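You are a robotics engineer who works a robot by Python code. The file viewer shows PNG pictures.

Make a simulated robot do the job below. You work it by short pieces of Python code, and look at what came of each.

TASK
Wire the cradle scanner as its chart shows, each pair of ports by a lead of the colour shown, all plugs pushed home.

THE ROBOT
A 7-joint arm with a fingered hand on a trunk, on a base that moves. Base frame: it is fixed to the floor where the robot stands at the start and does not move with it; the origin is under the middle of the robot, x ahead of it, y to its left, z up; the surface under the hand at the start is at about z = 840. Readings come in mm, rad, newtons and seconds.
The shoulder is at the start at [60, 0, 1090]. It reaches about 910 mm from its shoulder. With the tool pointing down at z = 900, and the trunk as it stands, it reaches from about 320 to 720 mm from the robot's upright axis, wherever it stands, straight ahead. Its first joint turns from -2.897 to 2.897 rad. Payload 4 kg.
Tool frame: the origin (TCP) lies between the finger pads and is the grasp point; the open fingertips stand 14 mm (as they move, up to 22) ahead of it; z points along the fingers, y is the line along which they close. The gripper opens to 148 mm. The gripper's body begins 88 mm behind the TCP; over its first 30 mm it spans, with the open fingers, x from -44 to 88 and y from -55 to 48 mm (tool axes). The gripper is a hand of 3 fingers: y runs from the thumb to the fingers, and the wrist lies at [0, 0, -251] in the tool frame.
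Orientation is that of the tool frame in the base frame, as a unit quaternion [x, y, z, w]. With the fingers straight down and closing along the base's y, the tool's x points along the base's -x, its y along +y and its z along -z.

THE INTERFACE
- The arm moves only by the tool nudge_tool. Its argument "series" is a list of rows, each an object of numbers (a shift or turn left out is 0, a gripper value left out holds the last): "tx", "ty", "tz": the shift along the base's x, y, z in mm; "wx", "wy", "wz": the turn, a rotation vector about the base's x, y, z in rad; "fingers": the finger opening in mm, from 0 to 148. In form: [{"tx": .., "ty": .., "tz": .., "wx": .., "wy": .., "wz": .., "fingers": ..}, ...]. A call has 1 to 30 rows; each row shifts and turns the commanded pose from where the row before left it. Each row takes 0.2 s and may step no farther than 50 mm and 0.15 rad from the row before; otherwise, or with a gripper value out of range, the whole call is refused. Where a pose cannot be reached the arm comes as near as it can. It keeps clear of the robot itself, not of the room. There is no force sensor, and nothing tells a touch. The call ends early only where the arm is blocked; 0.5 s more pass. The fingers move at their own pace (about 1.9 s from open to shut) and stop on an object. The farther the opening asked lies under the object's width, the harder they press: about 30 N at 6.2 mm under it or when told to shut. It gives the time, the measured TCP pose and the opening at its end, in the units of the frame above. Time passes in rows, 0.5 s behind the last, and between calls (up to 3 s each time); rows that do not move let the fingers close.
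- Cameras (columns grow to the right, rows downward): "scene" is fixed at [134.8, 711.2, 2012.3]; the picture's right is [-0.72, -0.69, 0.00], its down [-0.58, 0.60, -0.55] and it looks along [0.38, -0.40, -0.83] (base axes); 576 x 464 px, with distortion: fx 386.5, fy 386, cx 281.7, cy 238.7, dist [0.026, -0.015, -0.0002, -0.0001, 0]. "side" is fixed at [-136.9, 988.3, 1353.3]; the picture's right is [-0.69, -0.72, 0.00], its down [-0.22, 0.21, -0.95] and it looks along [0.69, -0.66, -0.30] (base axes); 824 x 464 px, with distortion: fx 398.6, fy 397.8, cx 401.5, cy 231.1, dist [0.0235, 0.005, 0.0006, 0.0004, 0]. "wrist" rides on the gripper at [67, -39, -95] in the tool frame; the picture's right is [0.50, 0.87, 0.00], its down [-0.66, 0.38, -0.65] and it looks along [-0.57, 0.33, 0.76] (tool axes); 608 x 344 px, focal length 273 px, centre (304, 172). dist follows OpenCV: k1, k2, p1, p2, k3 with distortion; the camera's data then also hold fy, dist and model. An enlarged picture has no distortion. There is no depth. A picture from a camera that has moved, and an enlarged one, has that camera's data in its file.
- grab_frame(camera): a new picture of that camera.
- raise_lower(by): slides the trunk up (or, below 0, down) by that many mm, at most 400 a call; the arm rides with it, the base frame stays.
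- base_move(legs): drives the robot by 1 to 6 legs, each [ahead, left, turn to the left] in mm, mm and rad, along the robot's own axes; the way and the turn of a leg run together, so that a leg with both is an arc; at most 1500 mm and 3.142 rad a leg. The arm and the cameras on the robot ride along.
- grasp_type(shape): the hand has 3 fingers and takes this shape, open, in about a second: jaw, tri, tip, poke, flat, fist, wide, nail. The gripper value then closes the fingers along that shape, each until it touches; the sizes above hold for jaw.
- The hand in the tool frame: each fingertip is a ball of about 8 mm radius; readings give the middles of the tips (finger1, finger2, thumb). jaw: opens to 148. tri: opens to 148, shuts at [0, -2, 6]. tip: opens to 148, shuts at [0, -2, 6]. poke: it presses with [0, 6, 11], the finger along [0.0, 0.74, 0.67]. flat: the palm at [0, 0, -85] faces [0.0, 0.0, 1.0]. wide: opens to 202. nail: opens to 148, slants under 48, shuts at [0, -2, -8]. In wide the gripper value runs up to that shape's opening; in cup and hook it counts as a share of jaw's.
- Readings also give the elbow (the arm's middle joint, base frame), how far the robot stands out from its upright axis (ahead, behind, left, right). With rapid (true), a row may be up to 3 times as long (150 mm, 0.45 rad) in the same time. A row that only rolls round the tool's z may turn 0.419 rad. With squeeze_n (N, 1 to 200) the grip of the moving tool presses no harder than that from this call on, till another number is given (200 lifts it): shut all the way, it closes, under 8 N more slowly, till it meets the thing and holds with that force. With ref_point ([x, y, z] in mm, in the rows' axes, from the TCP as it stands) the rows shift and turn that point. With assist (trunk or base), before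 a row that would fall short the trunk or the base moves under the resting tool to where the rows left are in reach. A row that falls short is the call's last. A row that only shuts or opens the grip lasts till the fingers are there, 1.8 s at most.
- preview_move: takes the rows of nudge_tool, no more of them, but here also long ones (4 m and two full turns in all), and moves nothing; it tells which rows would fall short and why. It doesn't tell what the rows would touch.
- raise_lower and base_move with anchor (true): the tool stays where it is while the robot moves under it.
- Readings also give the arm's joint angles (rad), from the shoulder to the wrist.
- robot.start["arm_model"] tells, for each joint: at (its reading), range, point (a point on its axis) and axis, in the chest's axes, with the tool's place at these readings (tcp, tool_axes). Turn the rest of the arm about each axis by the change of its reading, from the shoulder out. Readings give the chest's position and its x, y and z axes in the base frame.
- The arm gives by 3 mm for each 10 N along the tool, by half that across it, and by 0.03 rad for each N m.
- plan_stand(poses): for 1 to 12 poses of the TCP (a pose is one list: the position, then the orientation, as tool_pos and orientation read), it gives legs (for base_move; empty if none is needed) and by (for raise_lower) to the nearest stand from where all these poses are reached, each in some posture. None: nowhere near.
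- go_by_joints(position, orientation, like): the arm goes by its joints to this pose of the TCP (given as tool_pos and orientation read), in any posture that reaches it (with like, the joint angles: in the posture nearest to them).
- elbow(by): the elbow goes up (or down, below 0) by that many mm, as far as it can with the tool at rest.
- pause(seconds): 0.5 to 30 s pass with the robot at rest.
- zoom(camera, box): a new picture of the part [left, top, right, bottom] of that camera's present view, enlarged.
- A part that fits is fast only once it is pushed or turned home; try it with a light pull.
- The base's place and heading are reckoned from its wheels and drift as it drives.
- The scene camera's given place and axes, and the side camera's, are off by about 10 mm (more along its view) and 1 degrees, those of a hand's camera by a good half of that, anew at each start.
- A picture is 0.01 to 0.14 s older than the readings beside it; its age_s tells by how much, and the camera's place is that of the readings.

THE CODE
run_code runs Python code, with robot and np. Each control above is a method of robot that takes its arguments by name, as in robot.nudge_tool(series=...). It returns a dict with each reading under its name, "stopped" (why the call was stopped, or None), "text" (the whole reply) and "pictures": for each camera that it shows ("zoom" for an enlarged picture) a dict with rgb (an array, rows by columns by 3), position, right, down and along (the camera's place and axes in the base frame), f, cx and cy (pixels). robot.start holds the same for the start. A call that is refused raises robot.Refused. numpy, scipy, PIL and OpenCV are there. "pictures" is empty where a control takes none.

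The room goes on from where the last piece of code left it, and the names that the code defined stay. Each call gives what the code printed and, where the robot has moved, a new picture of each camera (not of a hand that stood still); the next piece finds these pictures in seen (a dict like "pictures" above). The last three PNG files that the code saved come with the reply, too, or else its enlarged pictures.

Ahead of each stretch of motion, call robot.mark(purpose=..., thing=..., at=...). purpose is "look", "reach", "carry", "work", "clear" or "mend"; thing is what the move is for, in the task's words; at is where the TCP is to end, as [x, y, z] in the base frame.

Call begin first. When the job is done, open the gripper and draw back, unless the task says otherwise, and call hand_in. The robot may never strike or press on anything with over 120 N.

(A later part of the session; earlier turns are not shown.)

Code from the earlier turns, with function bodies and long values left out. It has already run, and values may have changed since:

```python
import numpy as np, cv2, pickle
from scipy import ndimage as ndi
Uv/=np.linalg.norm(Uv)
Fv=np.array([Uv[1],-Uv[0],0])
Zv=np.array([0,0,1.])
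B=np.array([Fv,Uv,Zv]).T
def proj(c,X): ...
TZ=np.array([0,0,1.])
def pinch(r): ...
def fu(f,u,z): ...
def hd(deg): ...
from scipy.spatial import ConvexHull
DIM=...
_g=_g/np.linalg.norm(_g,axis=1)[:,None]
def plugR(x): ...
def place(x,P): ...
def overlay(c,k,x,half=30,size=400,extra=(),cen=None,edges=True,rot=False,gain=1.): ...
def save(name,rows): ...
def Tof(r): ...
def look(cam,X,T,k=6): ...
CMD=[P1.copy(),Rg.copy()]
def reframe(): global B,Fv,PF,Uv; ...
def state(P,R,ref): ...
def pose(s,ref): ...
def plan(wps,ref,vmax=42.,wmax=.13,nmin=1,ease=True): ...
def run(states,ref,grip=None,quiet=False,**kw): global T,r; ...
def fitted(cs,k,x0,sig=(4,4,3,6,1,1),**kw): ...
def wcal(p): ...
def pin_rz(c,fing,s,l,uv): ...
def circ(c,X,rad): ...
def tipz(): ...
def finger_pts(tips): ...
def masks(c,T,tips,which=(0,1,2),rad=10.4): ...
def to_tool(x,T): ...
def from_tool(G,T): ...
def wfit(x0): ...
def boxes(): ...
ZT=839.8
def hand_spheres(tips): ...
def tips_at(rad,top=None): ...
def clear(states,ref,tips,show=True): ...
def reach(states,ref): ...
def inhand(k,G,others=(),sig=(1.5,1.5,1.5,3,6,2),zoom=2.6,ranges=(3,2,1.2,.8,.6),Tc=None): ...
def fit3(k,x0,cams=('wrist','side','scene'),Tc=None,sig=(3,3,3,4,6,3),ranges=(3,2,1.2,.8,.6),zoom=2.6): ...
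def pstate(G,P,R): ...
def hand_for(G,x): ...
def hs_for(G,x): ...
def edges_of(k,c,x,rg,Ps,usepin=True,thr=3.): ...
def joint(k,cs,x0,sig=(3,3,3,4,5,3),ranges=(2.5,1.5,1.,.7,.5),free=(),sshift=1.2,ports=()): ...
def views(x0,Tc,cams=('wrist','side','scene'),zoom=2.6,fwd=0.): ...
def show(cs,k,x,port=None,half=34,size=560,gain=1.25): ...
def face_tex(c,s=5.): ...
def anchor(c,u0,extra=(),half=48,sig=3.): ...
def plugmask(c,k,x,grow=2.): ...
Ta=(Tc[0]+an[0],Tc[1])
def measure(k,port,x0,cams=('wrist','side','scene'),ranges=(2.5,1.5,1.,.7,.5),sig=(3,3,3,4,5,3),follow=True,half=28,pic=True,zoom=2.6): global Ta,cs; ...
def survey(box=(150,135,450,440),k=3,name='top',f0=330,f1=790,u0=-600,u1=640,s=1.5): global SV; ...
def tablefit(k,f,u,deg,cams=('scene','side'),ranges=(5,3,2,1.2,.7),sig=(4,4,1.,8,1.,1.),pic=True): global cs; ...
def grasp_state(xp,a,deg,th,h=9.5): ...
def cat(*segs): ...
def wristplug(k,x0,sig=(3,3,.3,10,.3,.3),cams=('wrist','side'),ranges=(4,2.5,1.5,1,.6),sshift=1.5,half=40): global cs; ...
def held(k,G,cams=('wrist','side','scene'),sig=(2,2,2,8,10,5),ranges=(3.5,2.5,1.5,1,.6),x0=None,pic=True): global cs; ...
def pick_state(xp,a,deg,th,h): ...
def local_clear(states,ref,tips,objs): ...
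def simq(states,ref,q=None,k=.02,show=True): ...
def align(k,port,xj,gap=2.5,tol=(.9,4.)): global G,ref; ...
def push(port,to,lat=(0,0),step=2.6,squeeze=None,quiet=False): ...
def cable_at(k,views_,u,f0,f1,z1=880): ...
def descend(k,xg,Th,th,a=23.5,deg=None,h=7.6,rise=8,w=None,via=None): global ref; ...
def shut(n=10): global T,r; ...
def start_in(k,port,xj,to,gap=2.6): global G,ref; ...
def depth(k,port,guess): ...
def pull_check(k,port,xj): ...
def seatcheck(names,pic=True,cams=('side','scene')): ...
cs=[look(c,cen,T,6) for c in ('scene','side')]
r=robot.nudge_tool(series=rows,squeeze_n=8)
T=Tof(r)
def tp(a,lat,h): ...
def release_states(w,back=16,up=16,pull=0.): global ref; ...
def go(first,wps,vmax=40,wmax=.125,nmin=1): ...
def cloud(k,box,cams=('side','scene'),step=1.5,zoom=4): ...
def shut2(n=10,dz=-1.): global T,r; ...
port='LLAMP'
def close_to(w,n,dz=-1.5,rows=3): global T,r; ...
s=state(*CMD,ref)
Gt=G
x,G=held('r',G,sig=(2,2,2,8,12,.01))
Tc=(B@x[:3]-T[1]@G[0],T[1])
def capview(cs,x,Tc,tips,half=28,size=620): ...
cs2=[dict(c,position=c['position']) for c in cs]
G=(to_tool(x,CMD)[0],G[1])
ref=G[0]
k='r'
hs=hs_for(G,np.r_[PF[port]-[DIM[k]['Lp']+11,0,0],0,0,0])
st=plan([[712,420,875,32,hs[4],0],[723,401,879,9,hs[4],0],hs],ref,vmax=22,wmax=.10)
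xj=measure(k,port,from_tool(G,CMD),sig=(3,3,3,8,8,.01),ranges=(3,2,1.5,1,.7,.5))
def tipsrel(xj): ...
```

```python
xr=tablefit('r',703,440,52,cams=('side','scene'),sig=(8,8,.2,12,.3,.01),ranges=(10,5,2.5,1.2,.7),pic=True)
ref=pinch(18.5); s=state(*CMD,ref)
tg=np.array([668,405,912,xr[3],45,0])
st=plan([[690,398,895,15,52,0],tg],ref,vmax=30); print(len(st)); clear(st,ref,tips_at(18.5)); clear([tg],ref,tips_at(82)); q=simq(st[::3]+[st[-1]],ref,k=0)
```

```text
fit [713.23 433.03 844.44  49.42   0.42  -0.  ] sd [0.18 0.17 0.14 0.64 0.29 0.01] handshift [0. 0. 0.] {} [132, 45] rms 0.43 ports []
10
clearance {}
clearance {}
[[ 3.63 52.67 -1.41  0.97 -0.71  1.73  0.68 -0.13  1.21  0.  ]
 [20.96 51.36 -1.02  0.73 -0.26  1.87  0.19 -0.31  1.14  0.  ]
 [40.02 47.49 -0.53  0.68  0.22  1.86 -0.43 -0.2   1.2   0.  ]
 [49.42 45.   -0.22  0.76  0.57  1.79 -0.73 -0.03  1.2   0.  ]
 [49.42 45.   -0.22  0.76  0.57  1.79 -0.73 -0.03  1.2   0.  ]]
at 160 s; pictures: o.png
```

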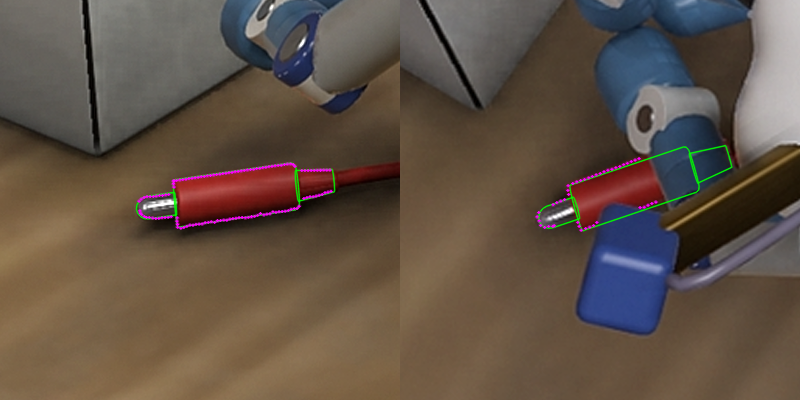

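```python
tg=np.array([676,398,905,xr[3],52,0])
st=plan([[692,396,893,18,52.5,0],tg],ref,vmax=30); clear(st,ref,tips_at(18.5)); clear([tg],ref,tips_at(82))
robot.mark(purpose='mend',thing='red plug (left end), dropped on the table',at=list(pose(tg,ref)[0]))
run(st,ref,grip=24)
r=robot.grasp_type(shape='nail'); print(r['text'][:700])
r=robot.nudge_tool(series=[dict(fingers=24)]); T=Tof(r); print(r['width'],r['fingertips'],r['clock'])
cs=[look(c,T[0]-T[1]@TZ*10,T,2.2 if c=='wrist' else 6) for c in ('wrist','side','scene')]
save('o',[[overlay(c,'r',None,half=55,size=620,gain=1.3,cen=T[0]-T[1]@TZ*14,extra=[(np.array(t)@T[1].T+T[0],(255,0,0)) for t in r['fingertips']]) for c in cs]])
```

```text
clearance {}
clearance {}
t 162.4 cmd [676.   398.   905.    49.42  52.     0.  ] meas-cmd [ 0.79 -0.29 -0.38  0.05  0.01 -0.3 ] w 23.6 tips [[16.3, 10.3, 5.9], [-17.2, 10.2, 6.5], [0.1, -20.4, 5.8]] q [-0.34  0.74  0.34  1.85 -0.84 -0.32  1.35] trunk 65.0
clock: 163.3
tool_pos: [563.5, 547.8, 915.9]
orientation: [0.616, 0.654, 0.421, -0.125]
width: 139.0
shape: nail
fingertips: [[69.6, 41.4, 6.7], [-70.1, 40.6, 5.2], [0.4, -81.1, 6.9]]
joint angles: [-0.339, 0.744, 0.347, 1.852, -0.843, -0.312, 1.356]
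elbow: [337.6, 208.6, 1315.7]
trunk travel left (down, up): [-525.0, 65.0]
robot x, y, heading: [41.2, 110.9, -0.0]
stands out: [590.0, 329.0, 499.0, 305.0]
chest position: [41.2, 111.9, 1089.7]
chest axes: [[1.0, 0.0005, -0.0001], [-0.0005, 1.0, -0.0001], [0.0001, 0.0001, 1.0]]
25.5 [[16.9, 10.6, -8.8], [-17.4, 9.3, -9.6], [-0.5, -21.2, -7.5]] 166.1
at 166 s; pictures: scene, wrist, side, o.png
```

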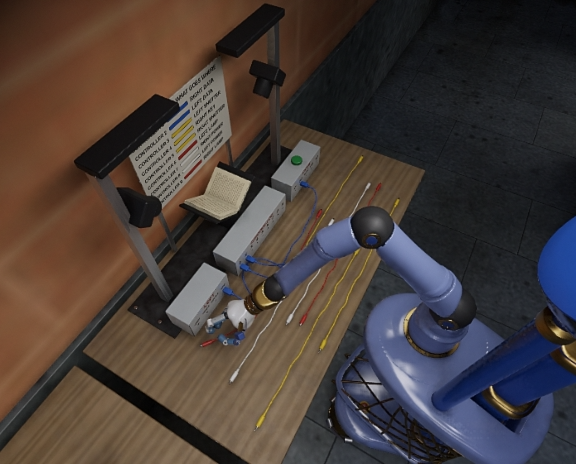

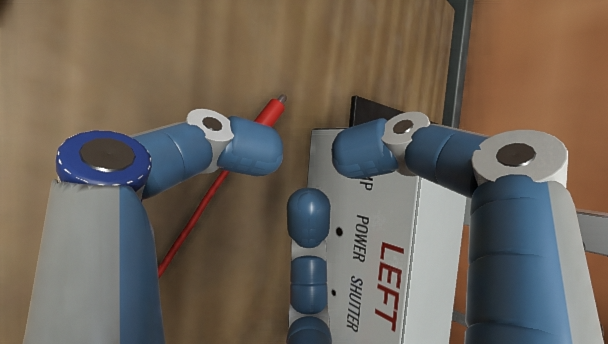

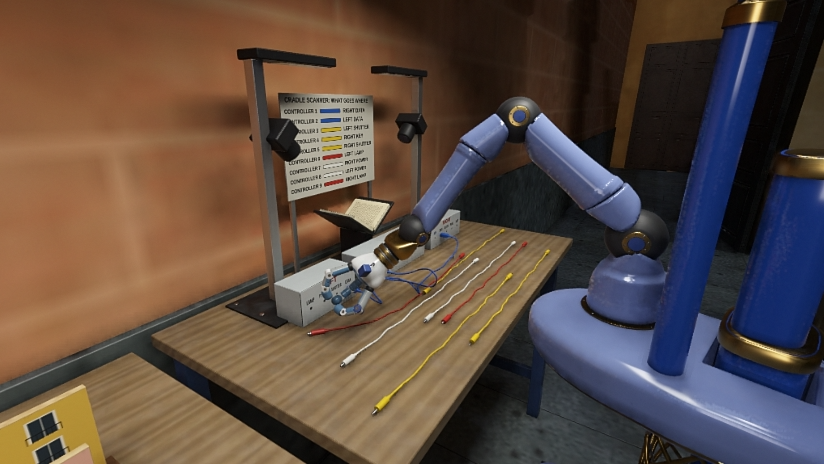

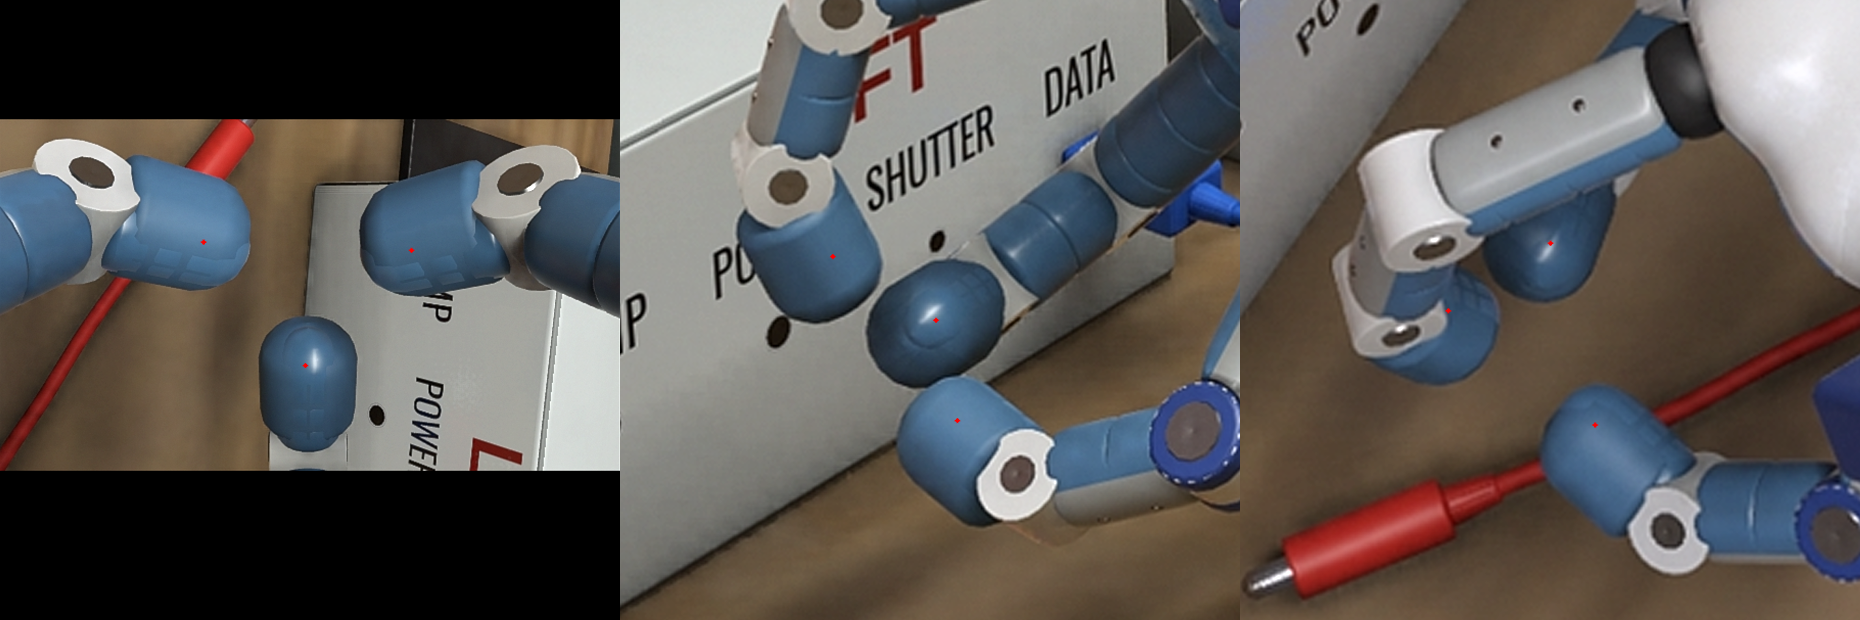

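```python
r=robot.grasp_type(shape='jaw')
xr=tablefit('r',711,435,50,cams=('side','scene'),sig=(3,3,.2,6,.3,.01),ranges=(4,2.5,2,1.2,.7),pic=False)
r=robot.nudge_tool(series=[dict(fingers=21)]); T=Tof(r)
ref=pinch(18.5); TH=60
gs=grasp_state(xr,21,xr[3],TH,7.4); print(gs)
st=plan([gs+[-3,-3,30,0,-1,0],gs+[0,0,14,0,0,0]],ref,vmax=22); print(len(st)); clear(st+[gs],ref,tips_at(18.5)); q=simq(st[::3]+[st[-1]],ref,k=0)
robot.mark(purpose='mend',thing='red plug (left end), dropped on the table',at=list(pose(gs,ref)[0]))
run(st,ref,grip=21)
x,Th=wristplug('r',xr,sig=(1,1,.2,3,.3,.01),cams=('wrist','side','scene'),half=40)
```

```text
fit [710.04 435.9  845.67  52.93  -0.09   0.  ] sd [0.14 0.15 0.1  0.38 0.25 0.01] handshift [0. 0. 0.] {} [133, 94] rms 0.28 ports []
[697.38 419.14 847.2   52.93  60.     0.  ]
5
clearance {'table': (-1.6, 'dist1', 5)}
[[50.22 53.42 -0.34  0.77  0.34  1.84 -0.84 -0.35  1.34  0.  ]
 [52.93 59.93 -0.37  0.93  0.28  1.76 -0.83 -0.54  1.26  0.  ]
 [52.93 60.   -0.37  0.94  0.28  1.75 -0.82 -0.55  1.25  0.  ]]
t 171.5 cmd [697.38 419.14 861.2   52.93  60.     0.  ] meas-cmd [ 0.93 -0.76 -2.11  0.16 -0.18 -0.05] w 20.4 tips [[15.0, 8.7, 6.0], [-16.8, 9.4, 6.2], [0.4, -18.8, 5.4]] q [-0.37  0.94  0.29  1.74 -0.83 -0.54  1.25] trunk 65.0
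fit [709.99 435.81 845.62  52.88  -0.03   0.  ] sd [0.15 0.16 0.12 0.25 0.28 0.01] handshift [-0.99  0.41 -0.21] {} [97, 61, 61] rms 0.25 ports []
hand-cmd [-0.52  0.04 -1.26] tips in plug frame [[-7.9, 0.5, 37.3], [-21.3, -16.1, 13.7], [-21.7, 16.9, 14.8]]
at 171 s; pictures: scene, wrist, side, o.png
```

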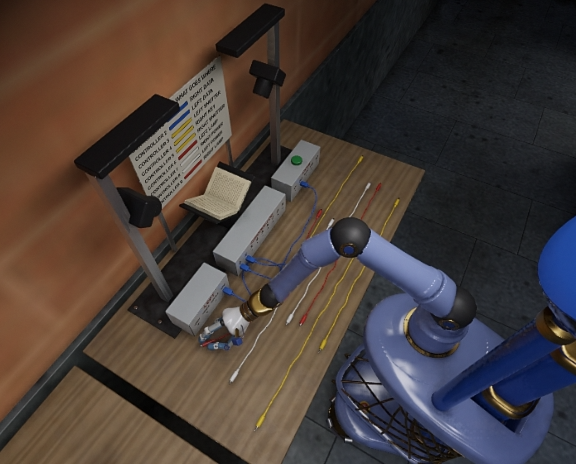

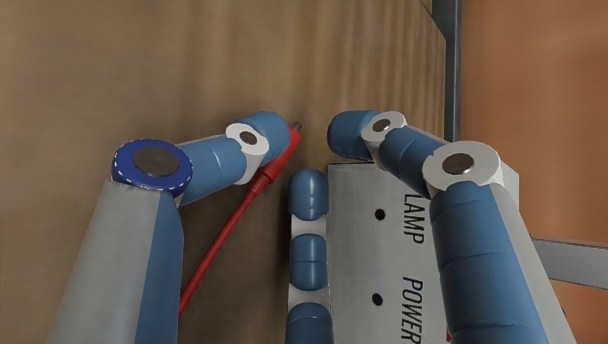

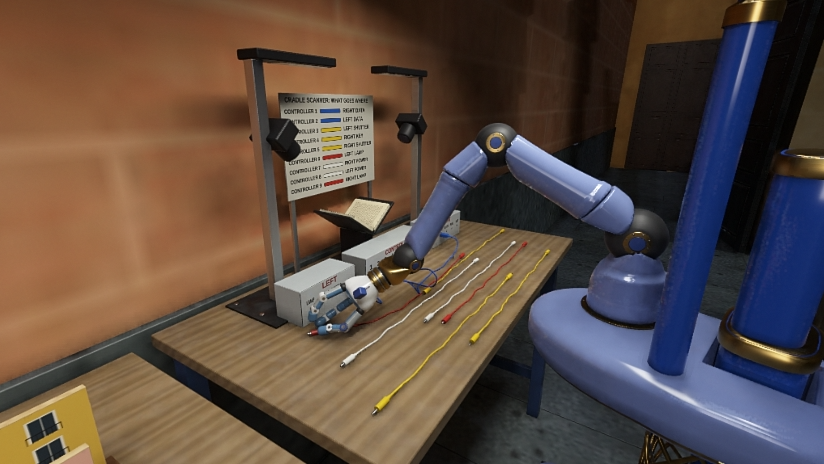

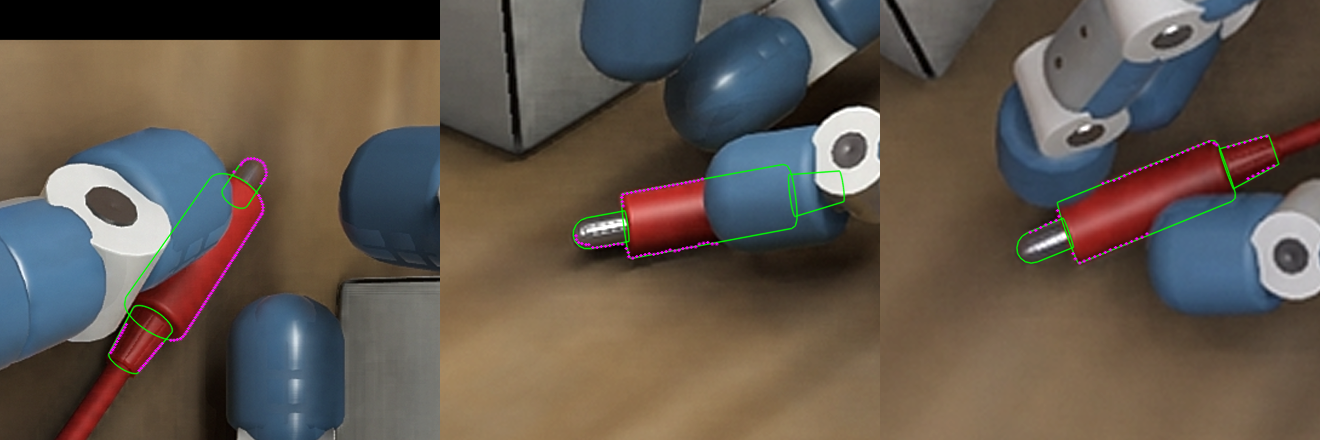

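```python
xr=x.copy(); xr[4:]=0
Th=(CMD[0]+(Th[0]-CMD[0])*.4,Th[1])
x,Th=descend('r',xr,Th,TH,a=21.5,rise=6,h=7.0,w=19)
SN=[]
def snap(tag,x):
    SN.append((tag,x.copy(),[dict(c) for c in cs]))
close_to(10.5,4.5,-1.)
x,G=held('r',None,x0=x,sig=(2,2,2,8,10,.01)); snap('closed',x)
```

```text
clearance {'table': (-1.7, 'dist1', 3)}
t 172.4 cmd [697.18 418.65 847.2   52.88  60.     0.  ] meas-cmd [-0.09  0.67  0.52  0.21 -0.18 -0.05] w 19.2 tips [[15.0, 8.7, 6.0], [-15.3, 8.6, 5.5], [0.1, -16.9, 6.5]] q [-0.37  0.97  0.28  1.74 -0.82 -0.56  1.23] trunk 65.0
fit [710.12 435.73 845.62  52.97  -0.08  -0.  ] sd [0.9  0.89 0.2  0.36 0.42 0.01] handshift [-0.5   0.32  0.72] {} [126] rms 0.24 ports []
hand-cmd [-0.54  0.67  0.98] tips in plug frame [[-8.2, 0.9, 25.1], [-21.8, -14.2, 2.6], [-20.7, 15.6, 2.6]]
close: w 12.6 [[9.2, 4.5, 3.9], [-10.2, 7.8, 4.4], [0.5, -13.2, 5.3]] radii [10.2 12.8 13.2] t 173.6
fit [709.7  435.89 845.25  54.01   0.04   0.  ] sd [0.18 0.19 0.17 0.51 0.64 0.01] handshift [-0.71  0.31 -0.17] {} [84, 53, 42] rms 0.25 ports []
change [-0.42  0.17 -0.37  1.05  0.12  0.  ] tips in plug frame [[-14.3, 1.6, 18.5], [-21.7, -10.8, 5.1], [-21.1, 12.7, 3.6]]
at 174 s; pictures: scene, wrist, side, o.png
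```

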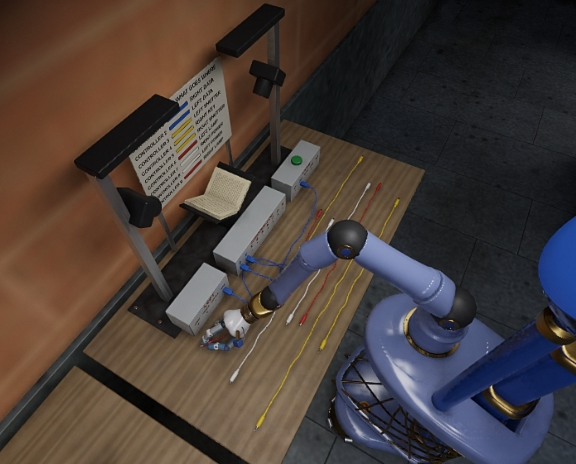

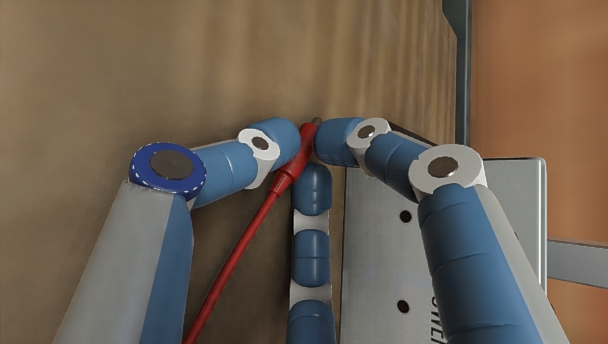

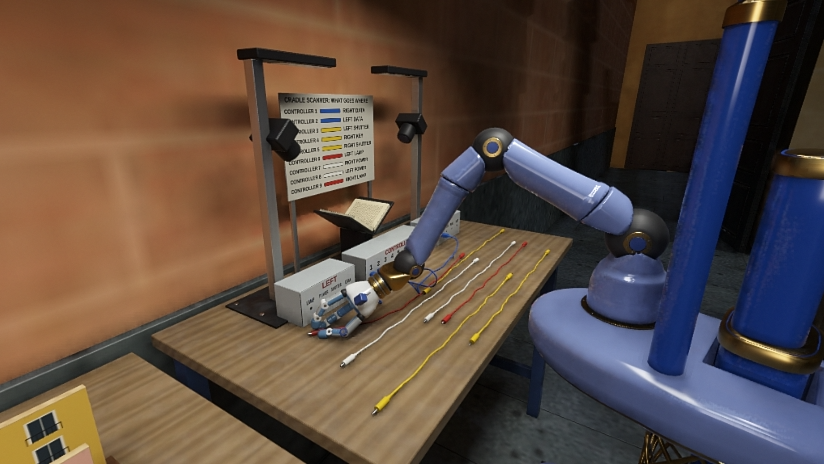

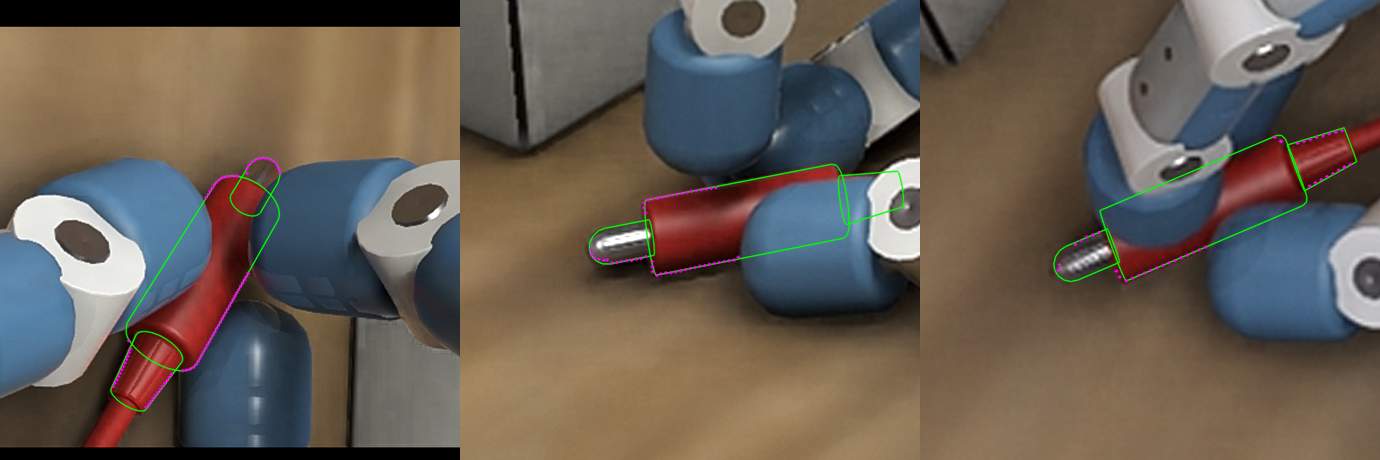

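```python
ref=G[0]; s=state(*CMD,ref)
robot.mark(purpose='carry',thing='red plug to LEFT LAMP',at=list(pose(hs,ref)[0]))
run([s+[0,0,z,0,0,0] for z in (3,7,11,13)],ref)
x,G=held('r',G,sig=(2,2,2,8,12,.01),pic=False); snap('lift',x)
r=robot.pause(seconds=2); T=Tof(r); print(r['width'],r['fingertips'])
x,G=held('r',G,sig=(2,2,2,8,12,.01),pic=False); snap('2s',x)
def strip(n=3):
    save('o',[[overlay(c[j],'r',x_,half=20,size=460,gain=1.3,cen=place(x_,np.array([[-18.,0,2]]))[0],edges=False) for _,x_,c in SN[-n:]] for j in range(3)])
strip()
```

```text
t 174.9 cmd [711.03 435.81 858.28  52.88  60.     0.  ] meas-cmd [-0.4  -0.37  0.13  0.14 -0.22 -0.  ] w 11.2 tips [[8.9, 5.5, 3.6], [-10.9, 6.5, 6.1], [-0.5, -13.8, 5.9]] q [-0.36  0.94  0.29  1.74 -0.83 -0.54  1.24] trunk 65.0
fit [710.39 437.05 857.05  53.65  -0.69   0.04] sd [0.16 0.16 0.16 0.51 0.65 0.01] handshift [-0.59  0.83  0.17] {} [90, 55, 46] rms 0.24 ports []
change [-0.4   1.42 -1.25 -0.29 -0.69  0.  ] tips in plug frame [[-15.3, 0.3, 20.1], [-21.4, -10.4, 4.3], [-21.9, 12.4, 3.4]]
11.3 [[7.7, 5.0, 2.6], [-10.9, 6.5, 6.1], [0.5, -13.2, 6.3]]
fit [710.5  437.16 857.22  54.28   0.     0.09] sd [0.17 0.17 0.16 0.51 0.65 0.01] handshift [-0.36  0.7  -0.01] {} [84, 53, 50] rms 0.24 ports []
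change [-0.5   0.86  0.26  0.5   0.62  0.  ] tips in plug frame [[-16.6, 0.1, 19.3], [-21.5, -10.4, 4.3], [-20.9, 12.4, 4.2]]
at 177 s; pictures: scene, wrist, side, o.png
```

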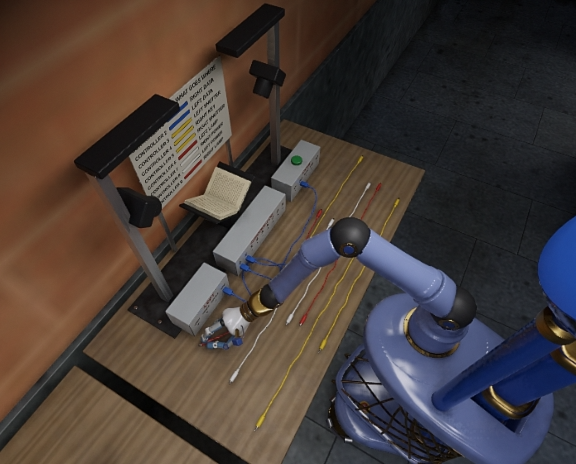

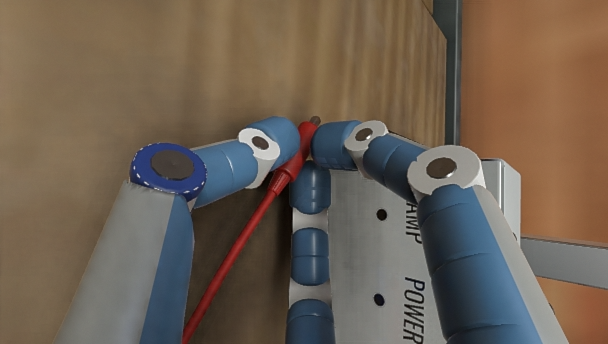

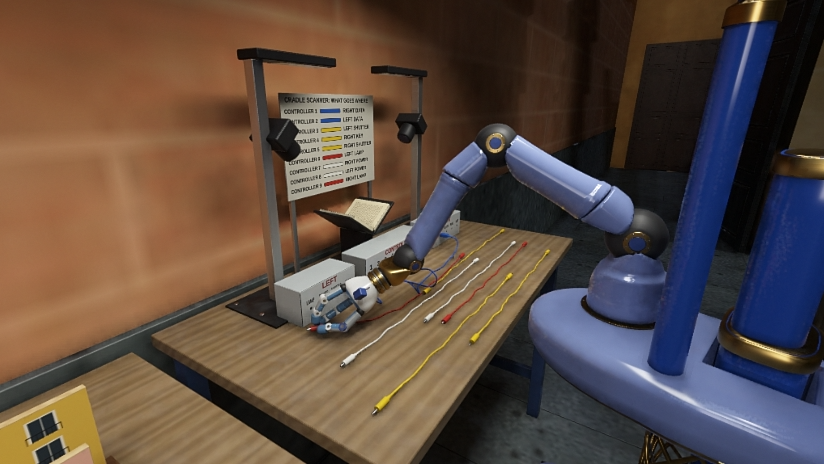

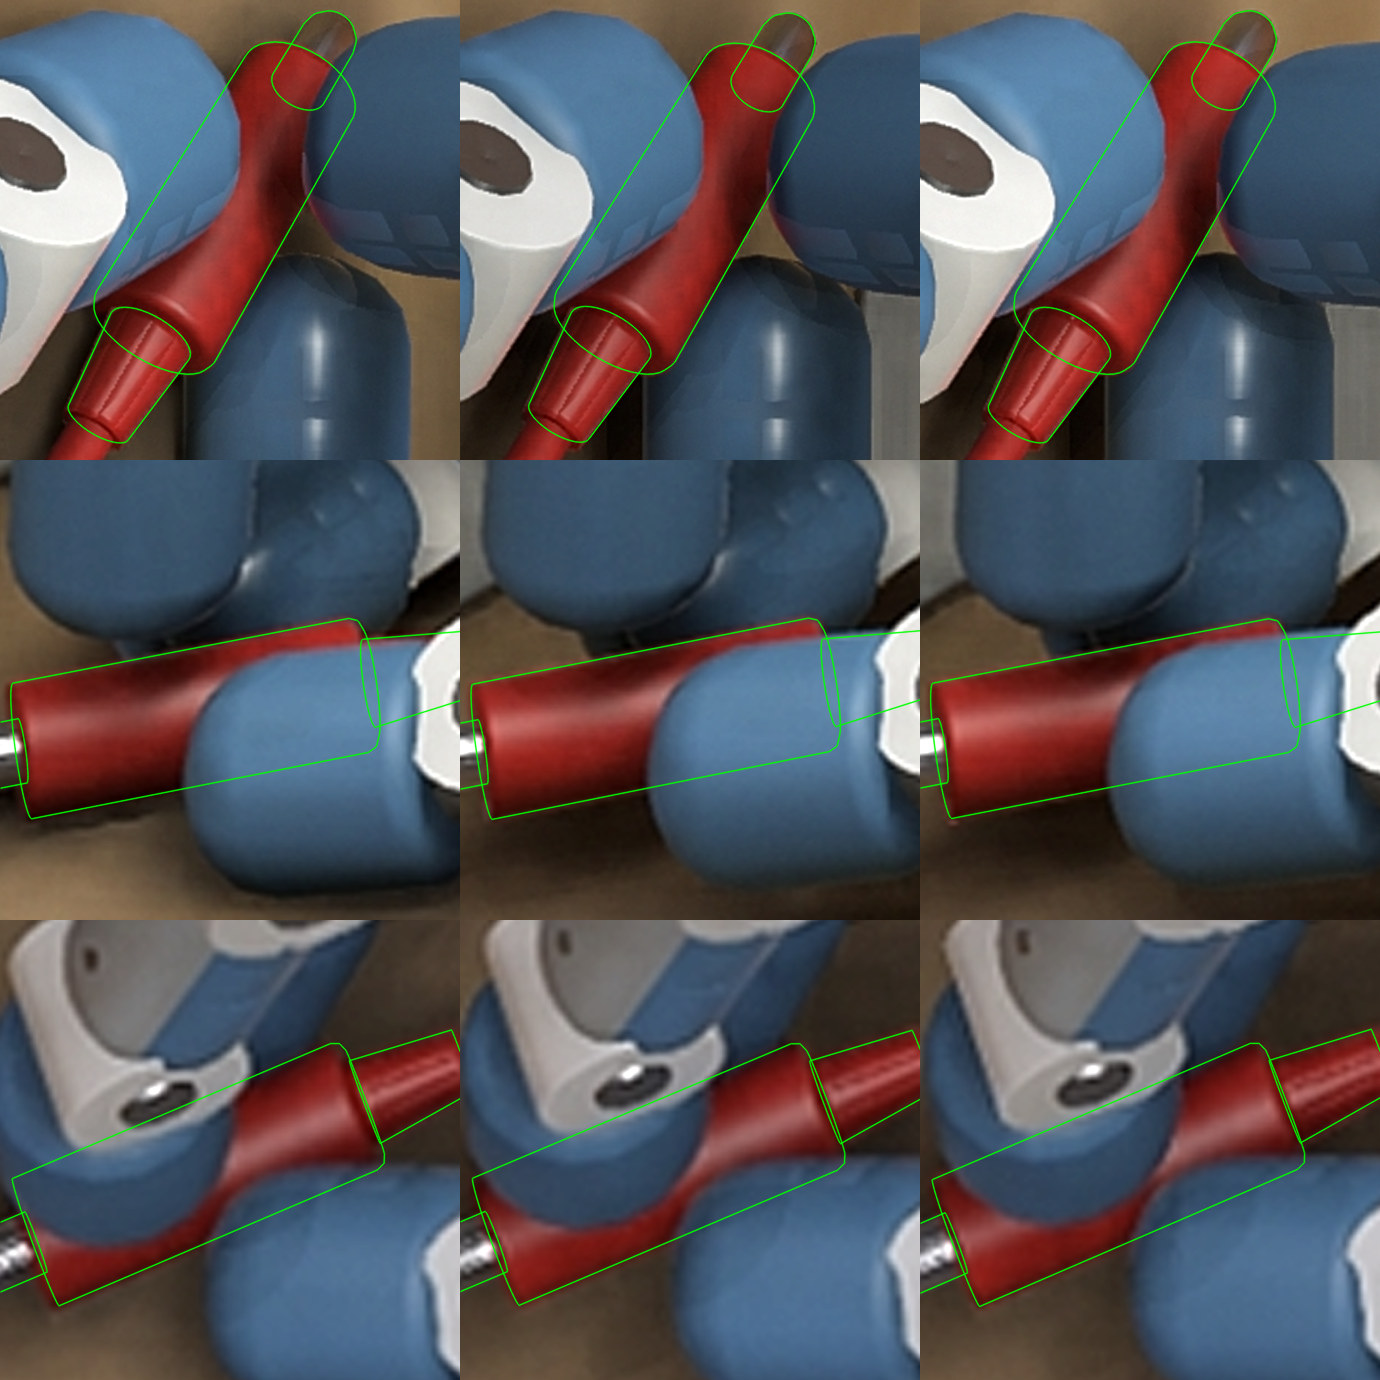

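```python
lib20='''
def ortho_fu(c,fs,us,z):
    X=fs[:,None,None]*Fv+us[None,:,None]*Uv+z*Zv; uv=(proj(c,X)-.5).astype(np.float32)
    return cv2.remap(c['rgb'],uv[...,0],uv[...,1],cv2.INTER_LINEAR).astype(float)
def colmask(k,im):
    if k=='w': return (im.min(-1)>0.72*im.max(-1))&(im.min(-1)>125)
    return isplug(k,im)
def cord(k,f,u,half=22,df=14,cam='scene',z=ZT+2.4,deg=90,zoom=6,quiet=False):
    """centre line of a cord near (f,u) that runs at about the heading deg: point, heading, width"""
    c=look(cam,fu(f,u,z),T,zoom); al=np.arange(-half,half+.1,1.); ac=np.arange(-df,df,.2); e1=B.T@hd(deg); e2=B.T@hd(deg-90)
    P=np.array([f,u,z])+al[None,:,None]*e1+ac[:,None,None]*e2; uv=(proj(c,P@B.T)-.5).astype(np.float32)
    m=colmask(k,cv2.remap(c['rgb'],uv[...,0],uv[...,1],cv2.INTER_LINEAR).astype(float)); pts=[]
    for j,a in enumerate(al):
        lab,n=ndi.label(m[:,j]); best=None
        for i in range(1,n+1):
            w=(lab==i).sum()*.2; ce=ac[lab==i].mean()
            if 2.8<w<8 and (best is None or abs(ce)<abs(best[1])): best=(a,ce,w)
        if best: pts.append(best)
    pts=np.array(pts)
    if len(pts)<8: print('cord not found',len(pts)); return None
    co=np.polyfit(pts[:,0],pts[:,1],2); p=np.array([f,u,z])+co[2]*e2; h=deg-np.degrees(np.arctan(co[1]))
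    if not quiet: print('cord',cam,p,'heading %.1f width %.1f n %d rms %.2f'%(h,np.median(pts[:,2]),len(pts),np.std(pts[:,1]-np.polyval(co,pts[:,0]))))
    return p,h
'''
open('lib20.py','w').write(lib20); exec(lib20)
for u in (410,390,370):
    cord('w',572,u); cord('w',572,u,cam='side')
survey(box=(170,240,320,420),k=4,f0=480,f1=790,u0=150,u1=560,s=3)
```

```text
cord scene [573.86 410.   842.2 ] heading 87.7 width 3.4 n 45 rms 0.07
cord side [575.34 410.   842.2 ] heading 84.7 width 4.4 n 45 rms 0.06
cord scene [572.7 390.  842.2] heading 85.8 width 3.4 n 45 rms 0.13
cord side [573.08 390.   842.2 ] heading 83.3 width 4.4 n 45 rms 0.14
cord scene [571.13 370.   842.2 ] heading 89.7 width 3.4 n 45 rms 0.11
cord side [570.88 370.   842.2 ] heading 89.0 width 4.2 n 45 rms 0.11
at 177 s; pictures: top.png
```

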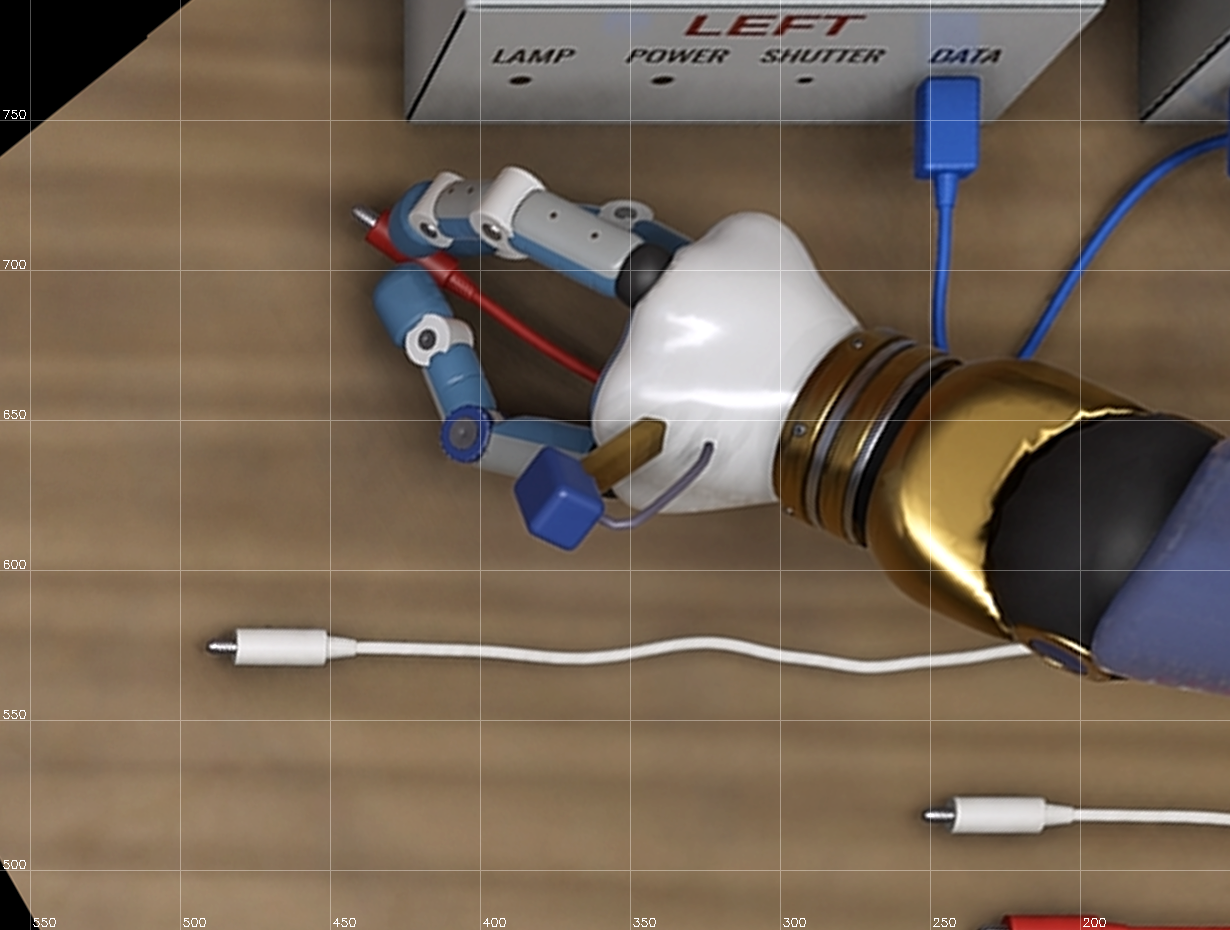

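```python
G=(to_tool(x,CMD)[0],G[1]); ref=G[0]; k='r'
pc=np.array([572.8,390,0]); hdg=59.
xt=np.r_[pc+23*(B.T@hd(hdg))+[0,0,852.5],hdg,0,0]
hs=hs_for(G,xt); hs[5]=0; print(hs)
st=plan([[650,425,862,56,60,0],hs],ref,vmax=32); print(len(st)); clear(st,ref,r['fingertips']); q=simq(st[::4]+[st[-1]],ref,k=0)
robot.mark(purpose='mend',thing='red plug, creeping out of the pinch',at=list(pose(hs,ref)[0]))
run(st,ref)
x,G=held('r',G,sig=(2,2,2,8,12,.01)); snap('over',x)
```

```text
[584.65 409.71 852.5   57.87  59.85   0.  ]
7
clearance {'table': (6.9, 'dist1', 6)}
[[53.37 60.   -0.36  0.93  0.29  1.78 -0.81 -0.56  1.22  0.  ]
 [57.49 59.91 -0.36  0.81  0.25  2.13 -0.73 -0.76  1.06  0.  ]
 [57.87 59.85 -0.37  0.8   0.24  2.19 -0.71 -0.81  1.02  0.  ]]
t 178.7 cmd [584.65 409.71 852.5   57.87  59.85   0.  ] meas-cmd [ 0.88 -0.58  0.67 -0.   -0.27 -0.19] w 10.2 tips [[8.1, 4.6, 5.2], [-11.0, 7.5, 5.1], [0.5, -13.2, 6.3]] q [-0.37  0.79  0.24  2.19 -0.71 -0.8   1.02] trunk 65.0
fit [584.69 409.41 853.61  56.59  -0.19  -0.14] sd [0.14 0.16 0.15 0.45 0.6  0.01] handshift [-1.01  1.28  0.38] {} [76, 63, 49] rms 0.26 ports []
change [-0.4   0.02  0.83 -2.41  0.08  0.  ] tips in plug frame [[-13.7, 0.4, 17.6], [-21.1, -11.8, 4.7], [-20.8, 11.9, 3.7]]
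at 179 s; pictures: scene, wrist, side, o.png
```

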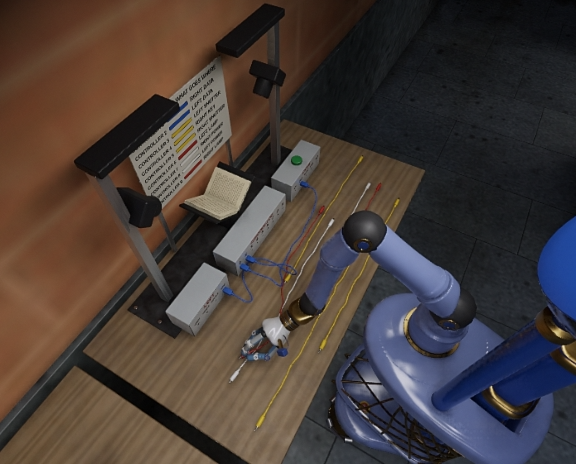

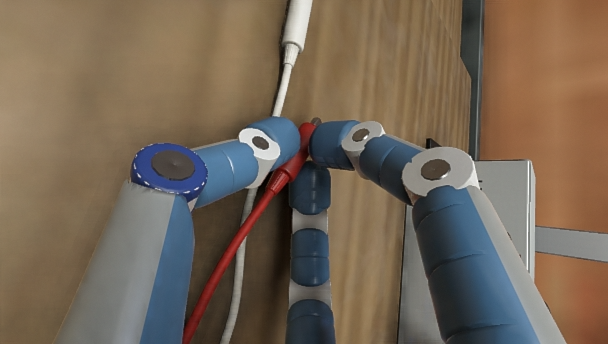

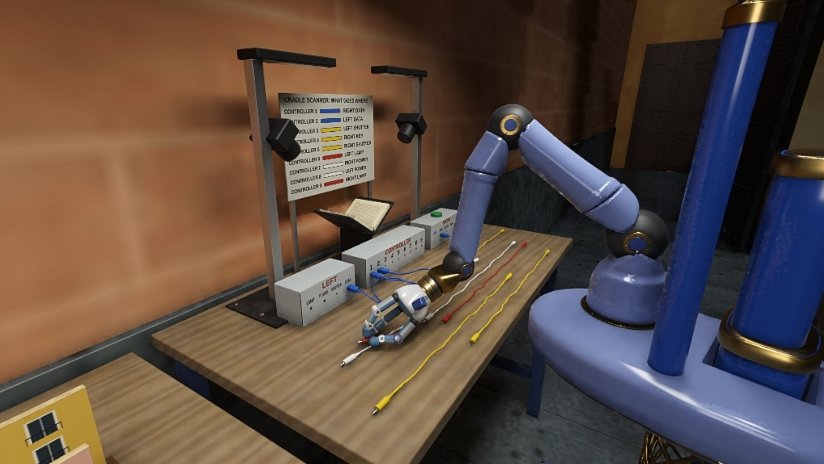

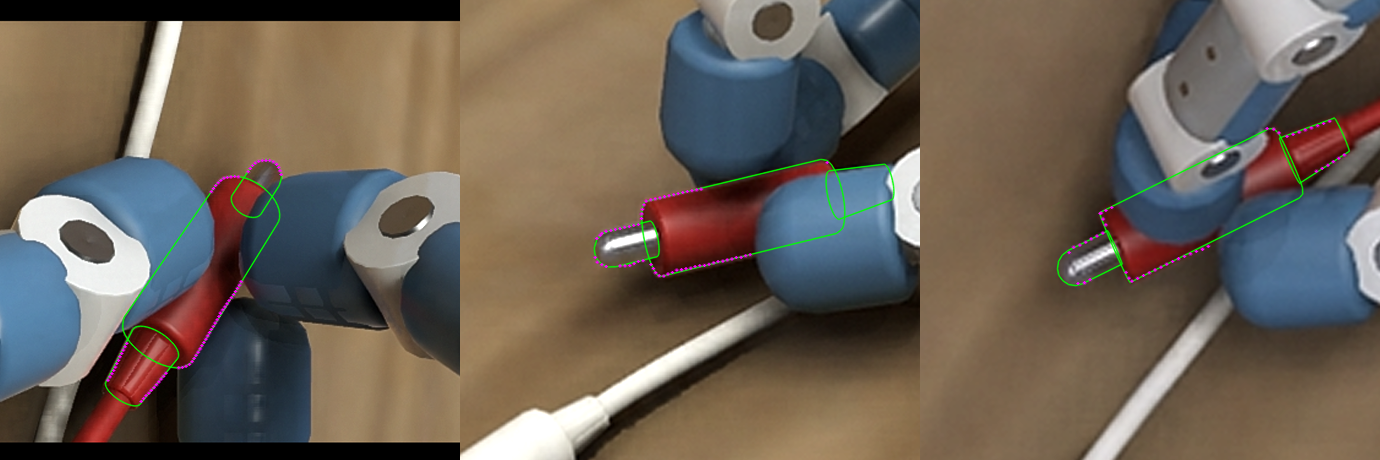

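```python
ref=G[0]; s=state(*CMD,ref)
run([s+[0,0,z,0,0,0] for z in (-3.5,-6.5,-9,-11,-11)],ref,squeeze_n=1.5)
x0=x.copy(); x0[2]=848.8
x,G=held('r',G,x0=x0,sig=(2,2,2,8,12,.01)); snap('pressed',x)
```

```text
t 179.9 cmd [585.26 408.45 841.95  57.87  59.85   0.  ] meas-cmd [-1.97  1.81  3.63  0.33  0.12  0.02] w 12.1 tips [[9.8, 6.1, 4.8], [-11.1, 7.7, 5.3], [0.4, -12.1, 6.2]] q [-0.37  0.83  0.24  2.18 -0.71 -0.82  1.01] trunk 65.0
fit [582.29 409.96 849.01  59.24  -1.46  -0.14] sd [0.2  0.28 0.3  0.62 0.81 0.01] handshift [0.33 1.16 3.03] {} [84, 19, 46] rms 0.48 ports []
change [-2.4   0.54  0.21  2.65 -1.27 -0.  ] tips in plug frame [[-11.7, -1.2, 17.2], [-19.7, -12.8, 1.7], [-18.5, 10.0, 1.4]]
at 180 s; pictures: scene, wrist, side, o.png
```

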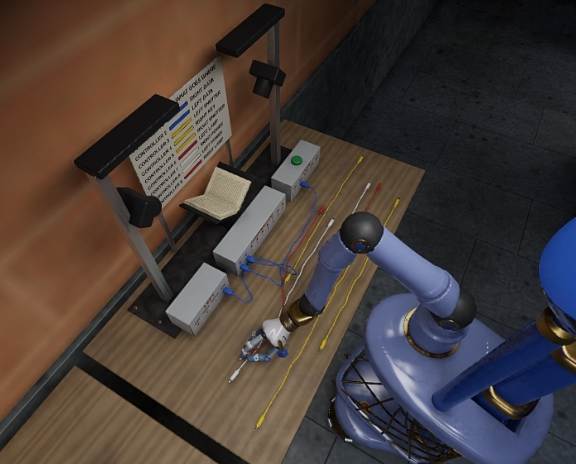

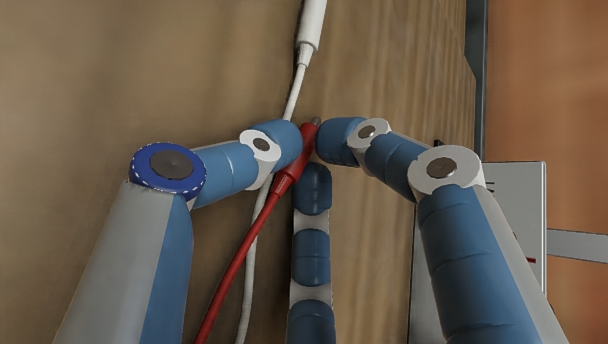

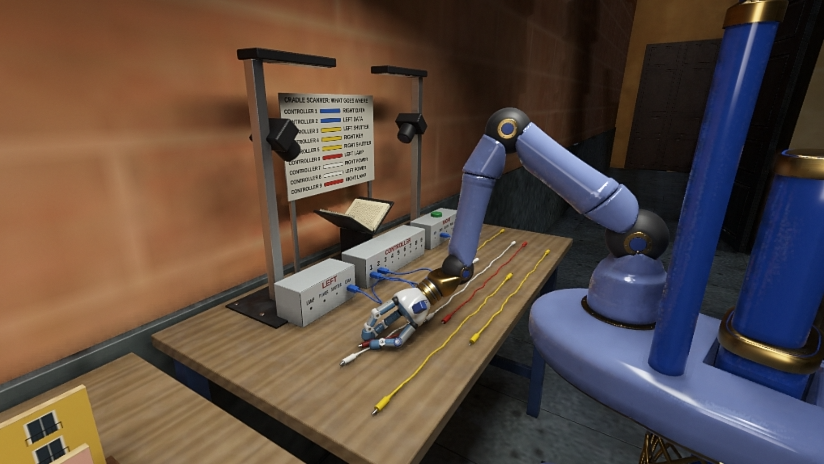

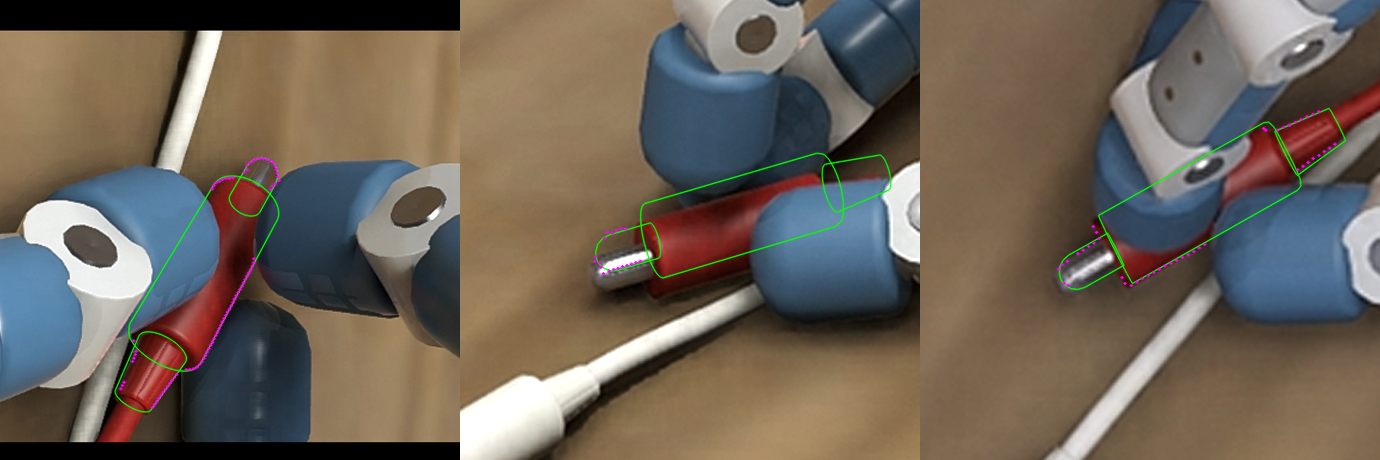

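```python
x0=x.copy(); x0[2]=846.2
x,G=held('r',G,x0=x0,sig=(2,2,2,8,12,.01),pic=False); SN.pop(); snap('pressed',x)
for u in (425,415,350,340):
    cord('w',573,u,half=10); cord('w',573,u,cam='side',half=10)
cab=np.array([fu(f,u,ZT+2) for f,u in ((574.5,430),(573.86,410),(572.7,390),(571.1,370),(572,350))])
save('o',[[overlay(c,'r',x,half=45,size=620,gain=1.3,cen=place(x,np.array([[-22.,0,0]]))[0],edges=False,extra=[(cab,(255,0,0))]) for c in cs]])
```

```text
fit [583.54 410.2  845.23  60.66  -0.26  -0.14] sd [0.16 0.18 0.17 0.5  0.61 0.01] handshift [-0.44  0.66  1.04] {} [90, 52, 43] rms 0.28 ports []
change [ 1.25  0.24 -0.97  1.42  1.2   0.  ] tips in plug frame [[-13.0, 0.5, 19.2], [-21.7, -10.9, 3.9], [-19.9, 11.9, 3.6]]
cord scene [570.65 425.   842.2 ] heading 80.8 width 3.4 n 21 rms 0.05
cord side [572.78 425.   842.2 ] heading 75.0 width 4.6 n 21 rms 0.08
cord scene [568.67 415.   842.2 ] heading 78.7 width 3.2 n 14 rms 0.06
cord side [569.94 415.   842.2 ] heading 74.9 width 4.4 n 17 rms 0.07
cord scene [575.22 350.   842.2 ] heading 59.7 width 3.0 n 11 rms 0.61
cord not found 2
cord not found 5
cord not found 0
at 180 s; pictures: o.png
```

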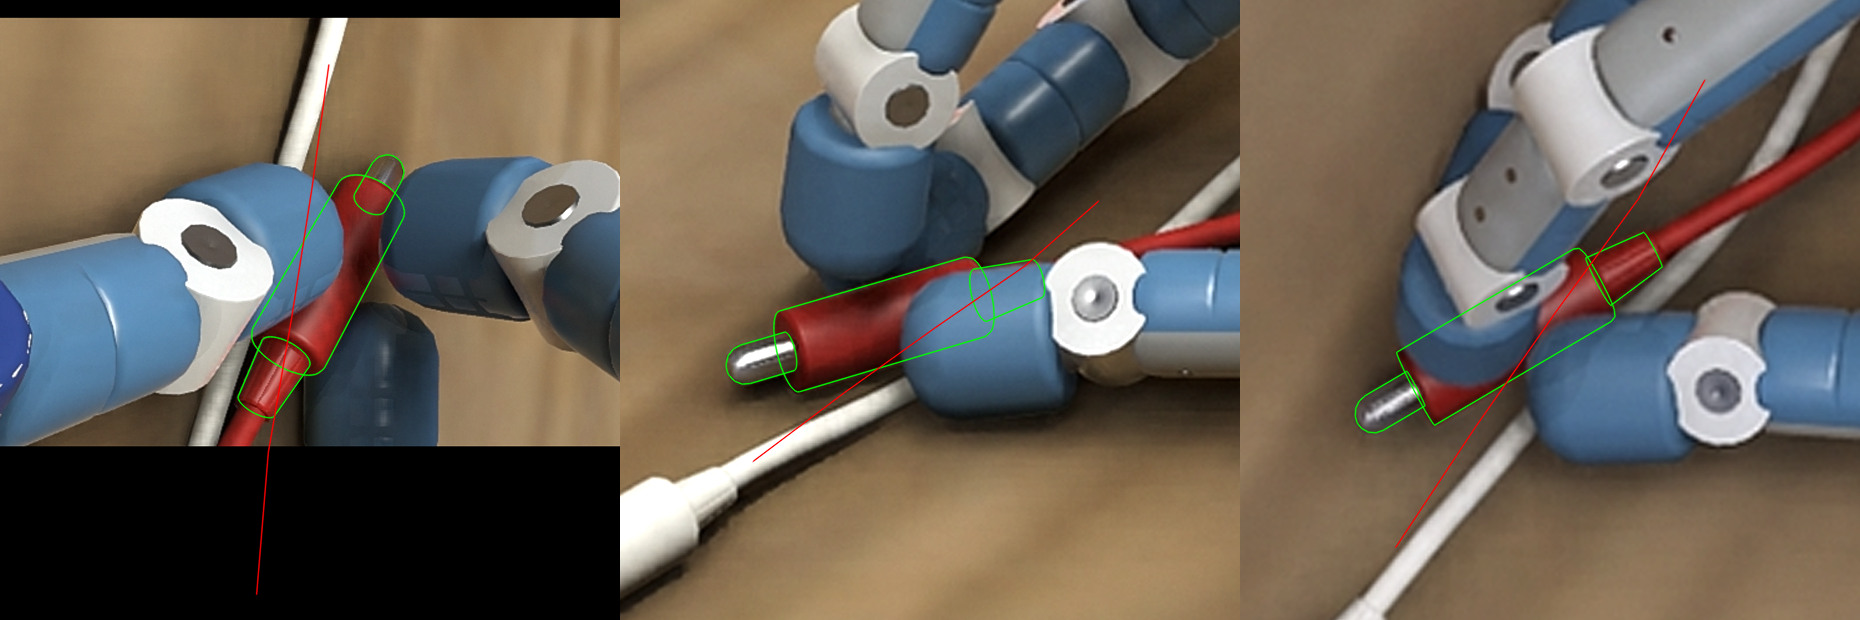

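```python
save('o',[[overlay(c[j],'r',x_,half=18,size=370,gain=1.3,cen=place(x_,np.array([[-20.,0,2]]))[0],edges=False) for _,x_,c in SN[-5:]] for j in range(3)])
print([s_[0] for s_ in SN])
```

```text
['closed', 'lift', '2s', 'over', 'pressed']
at 180 s; pictures: o.png
```

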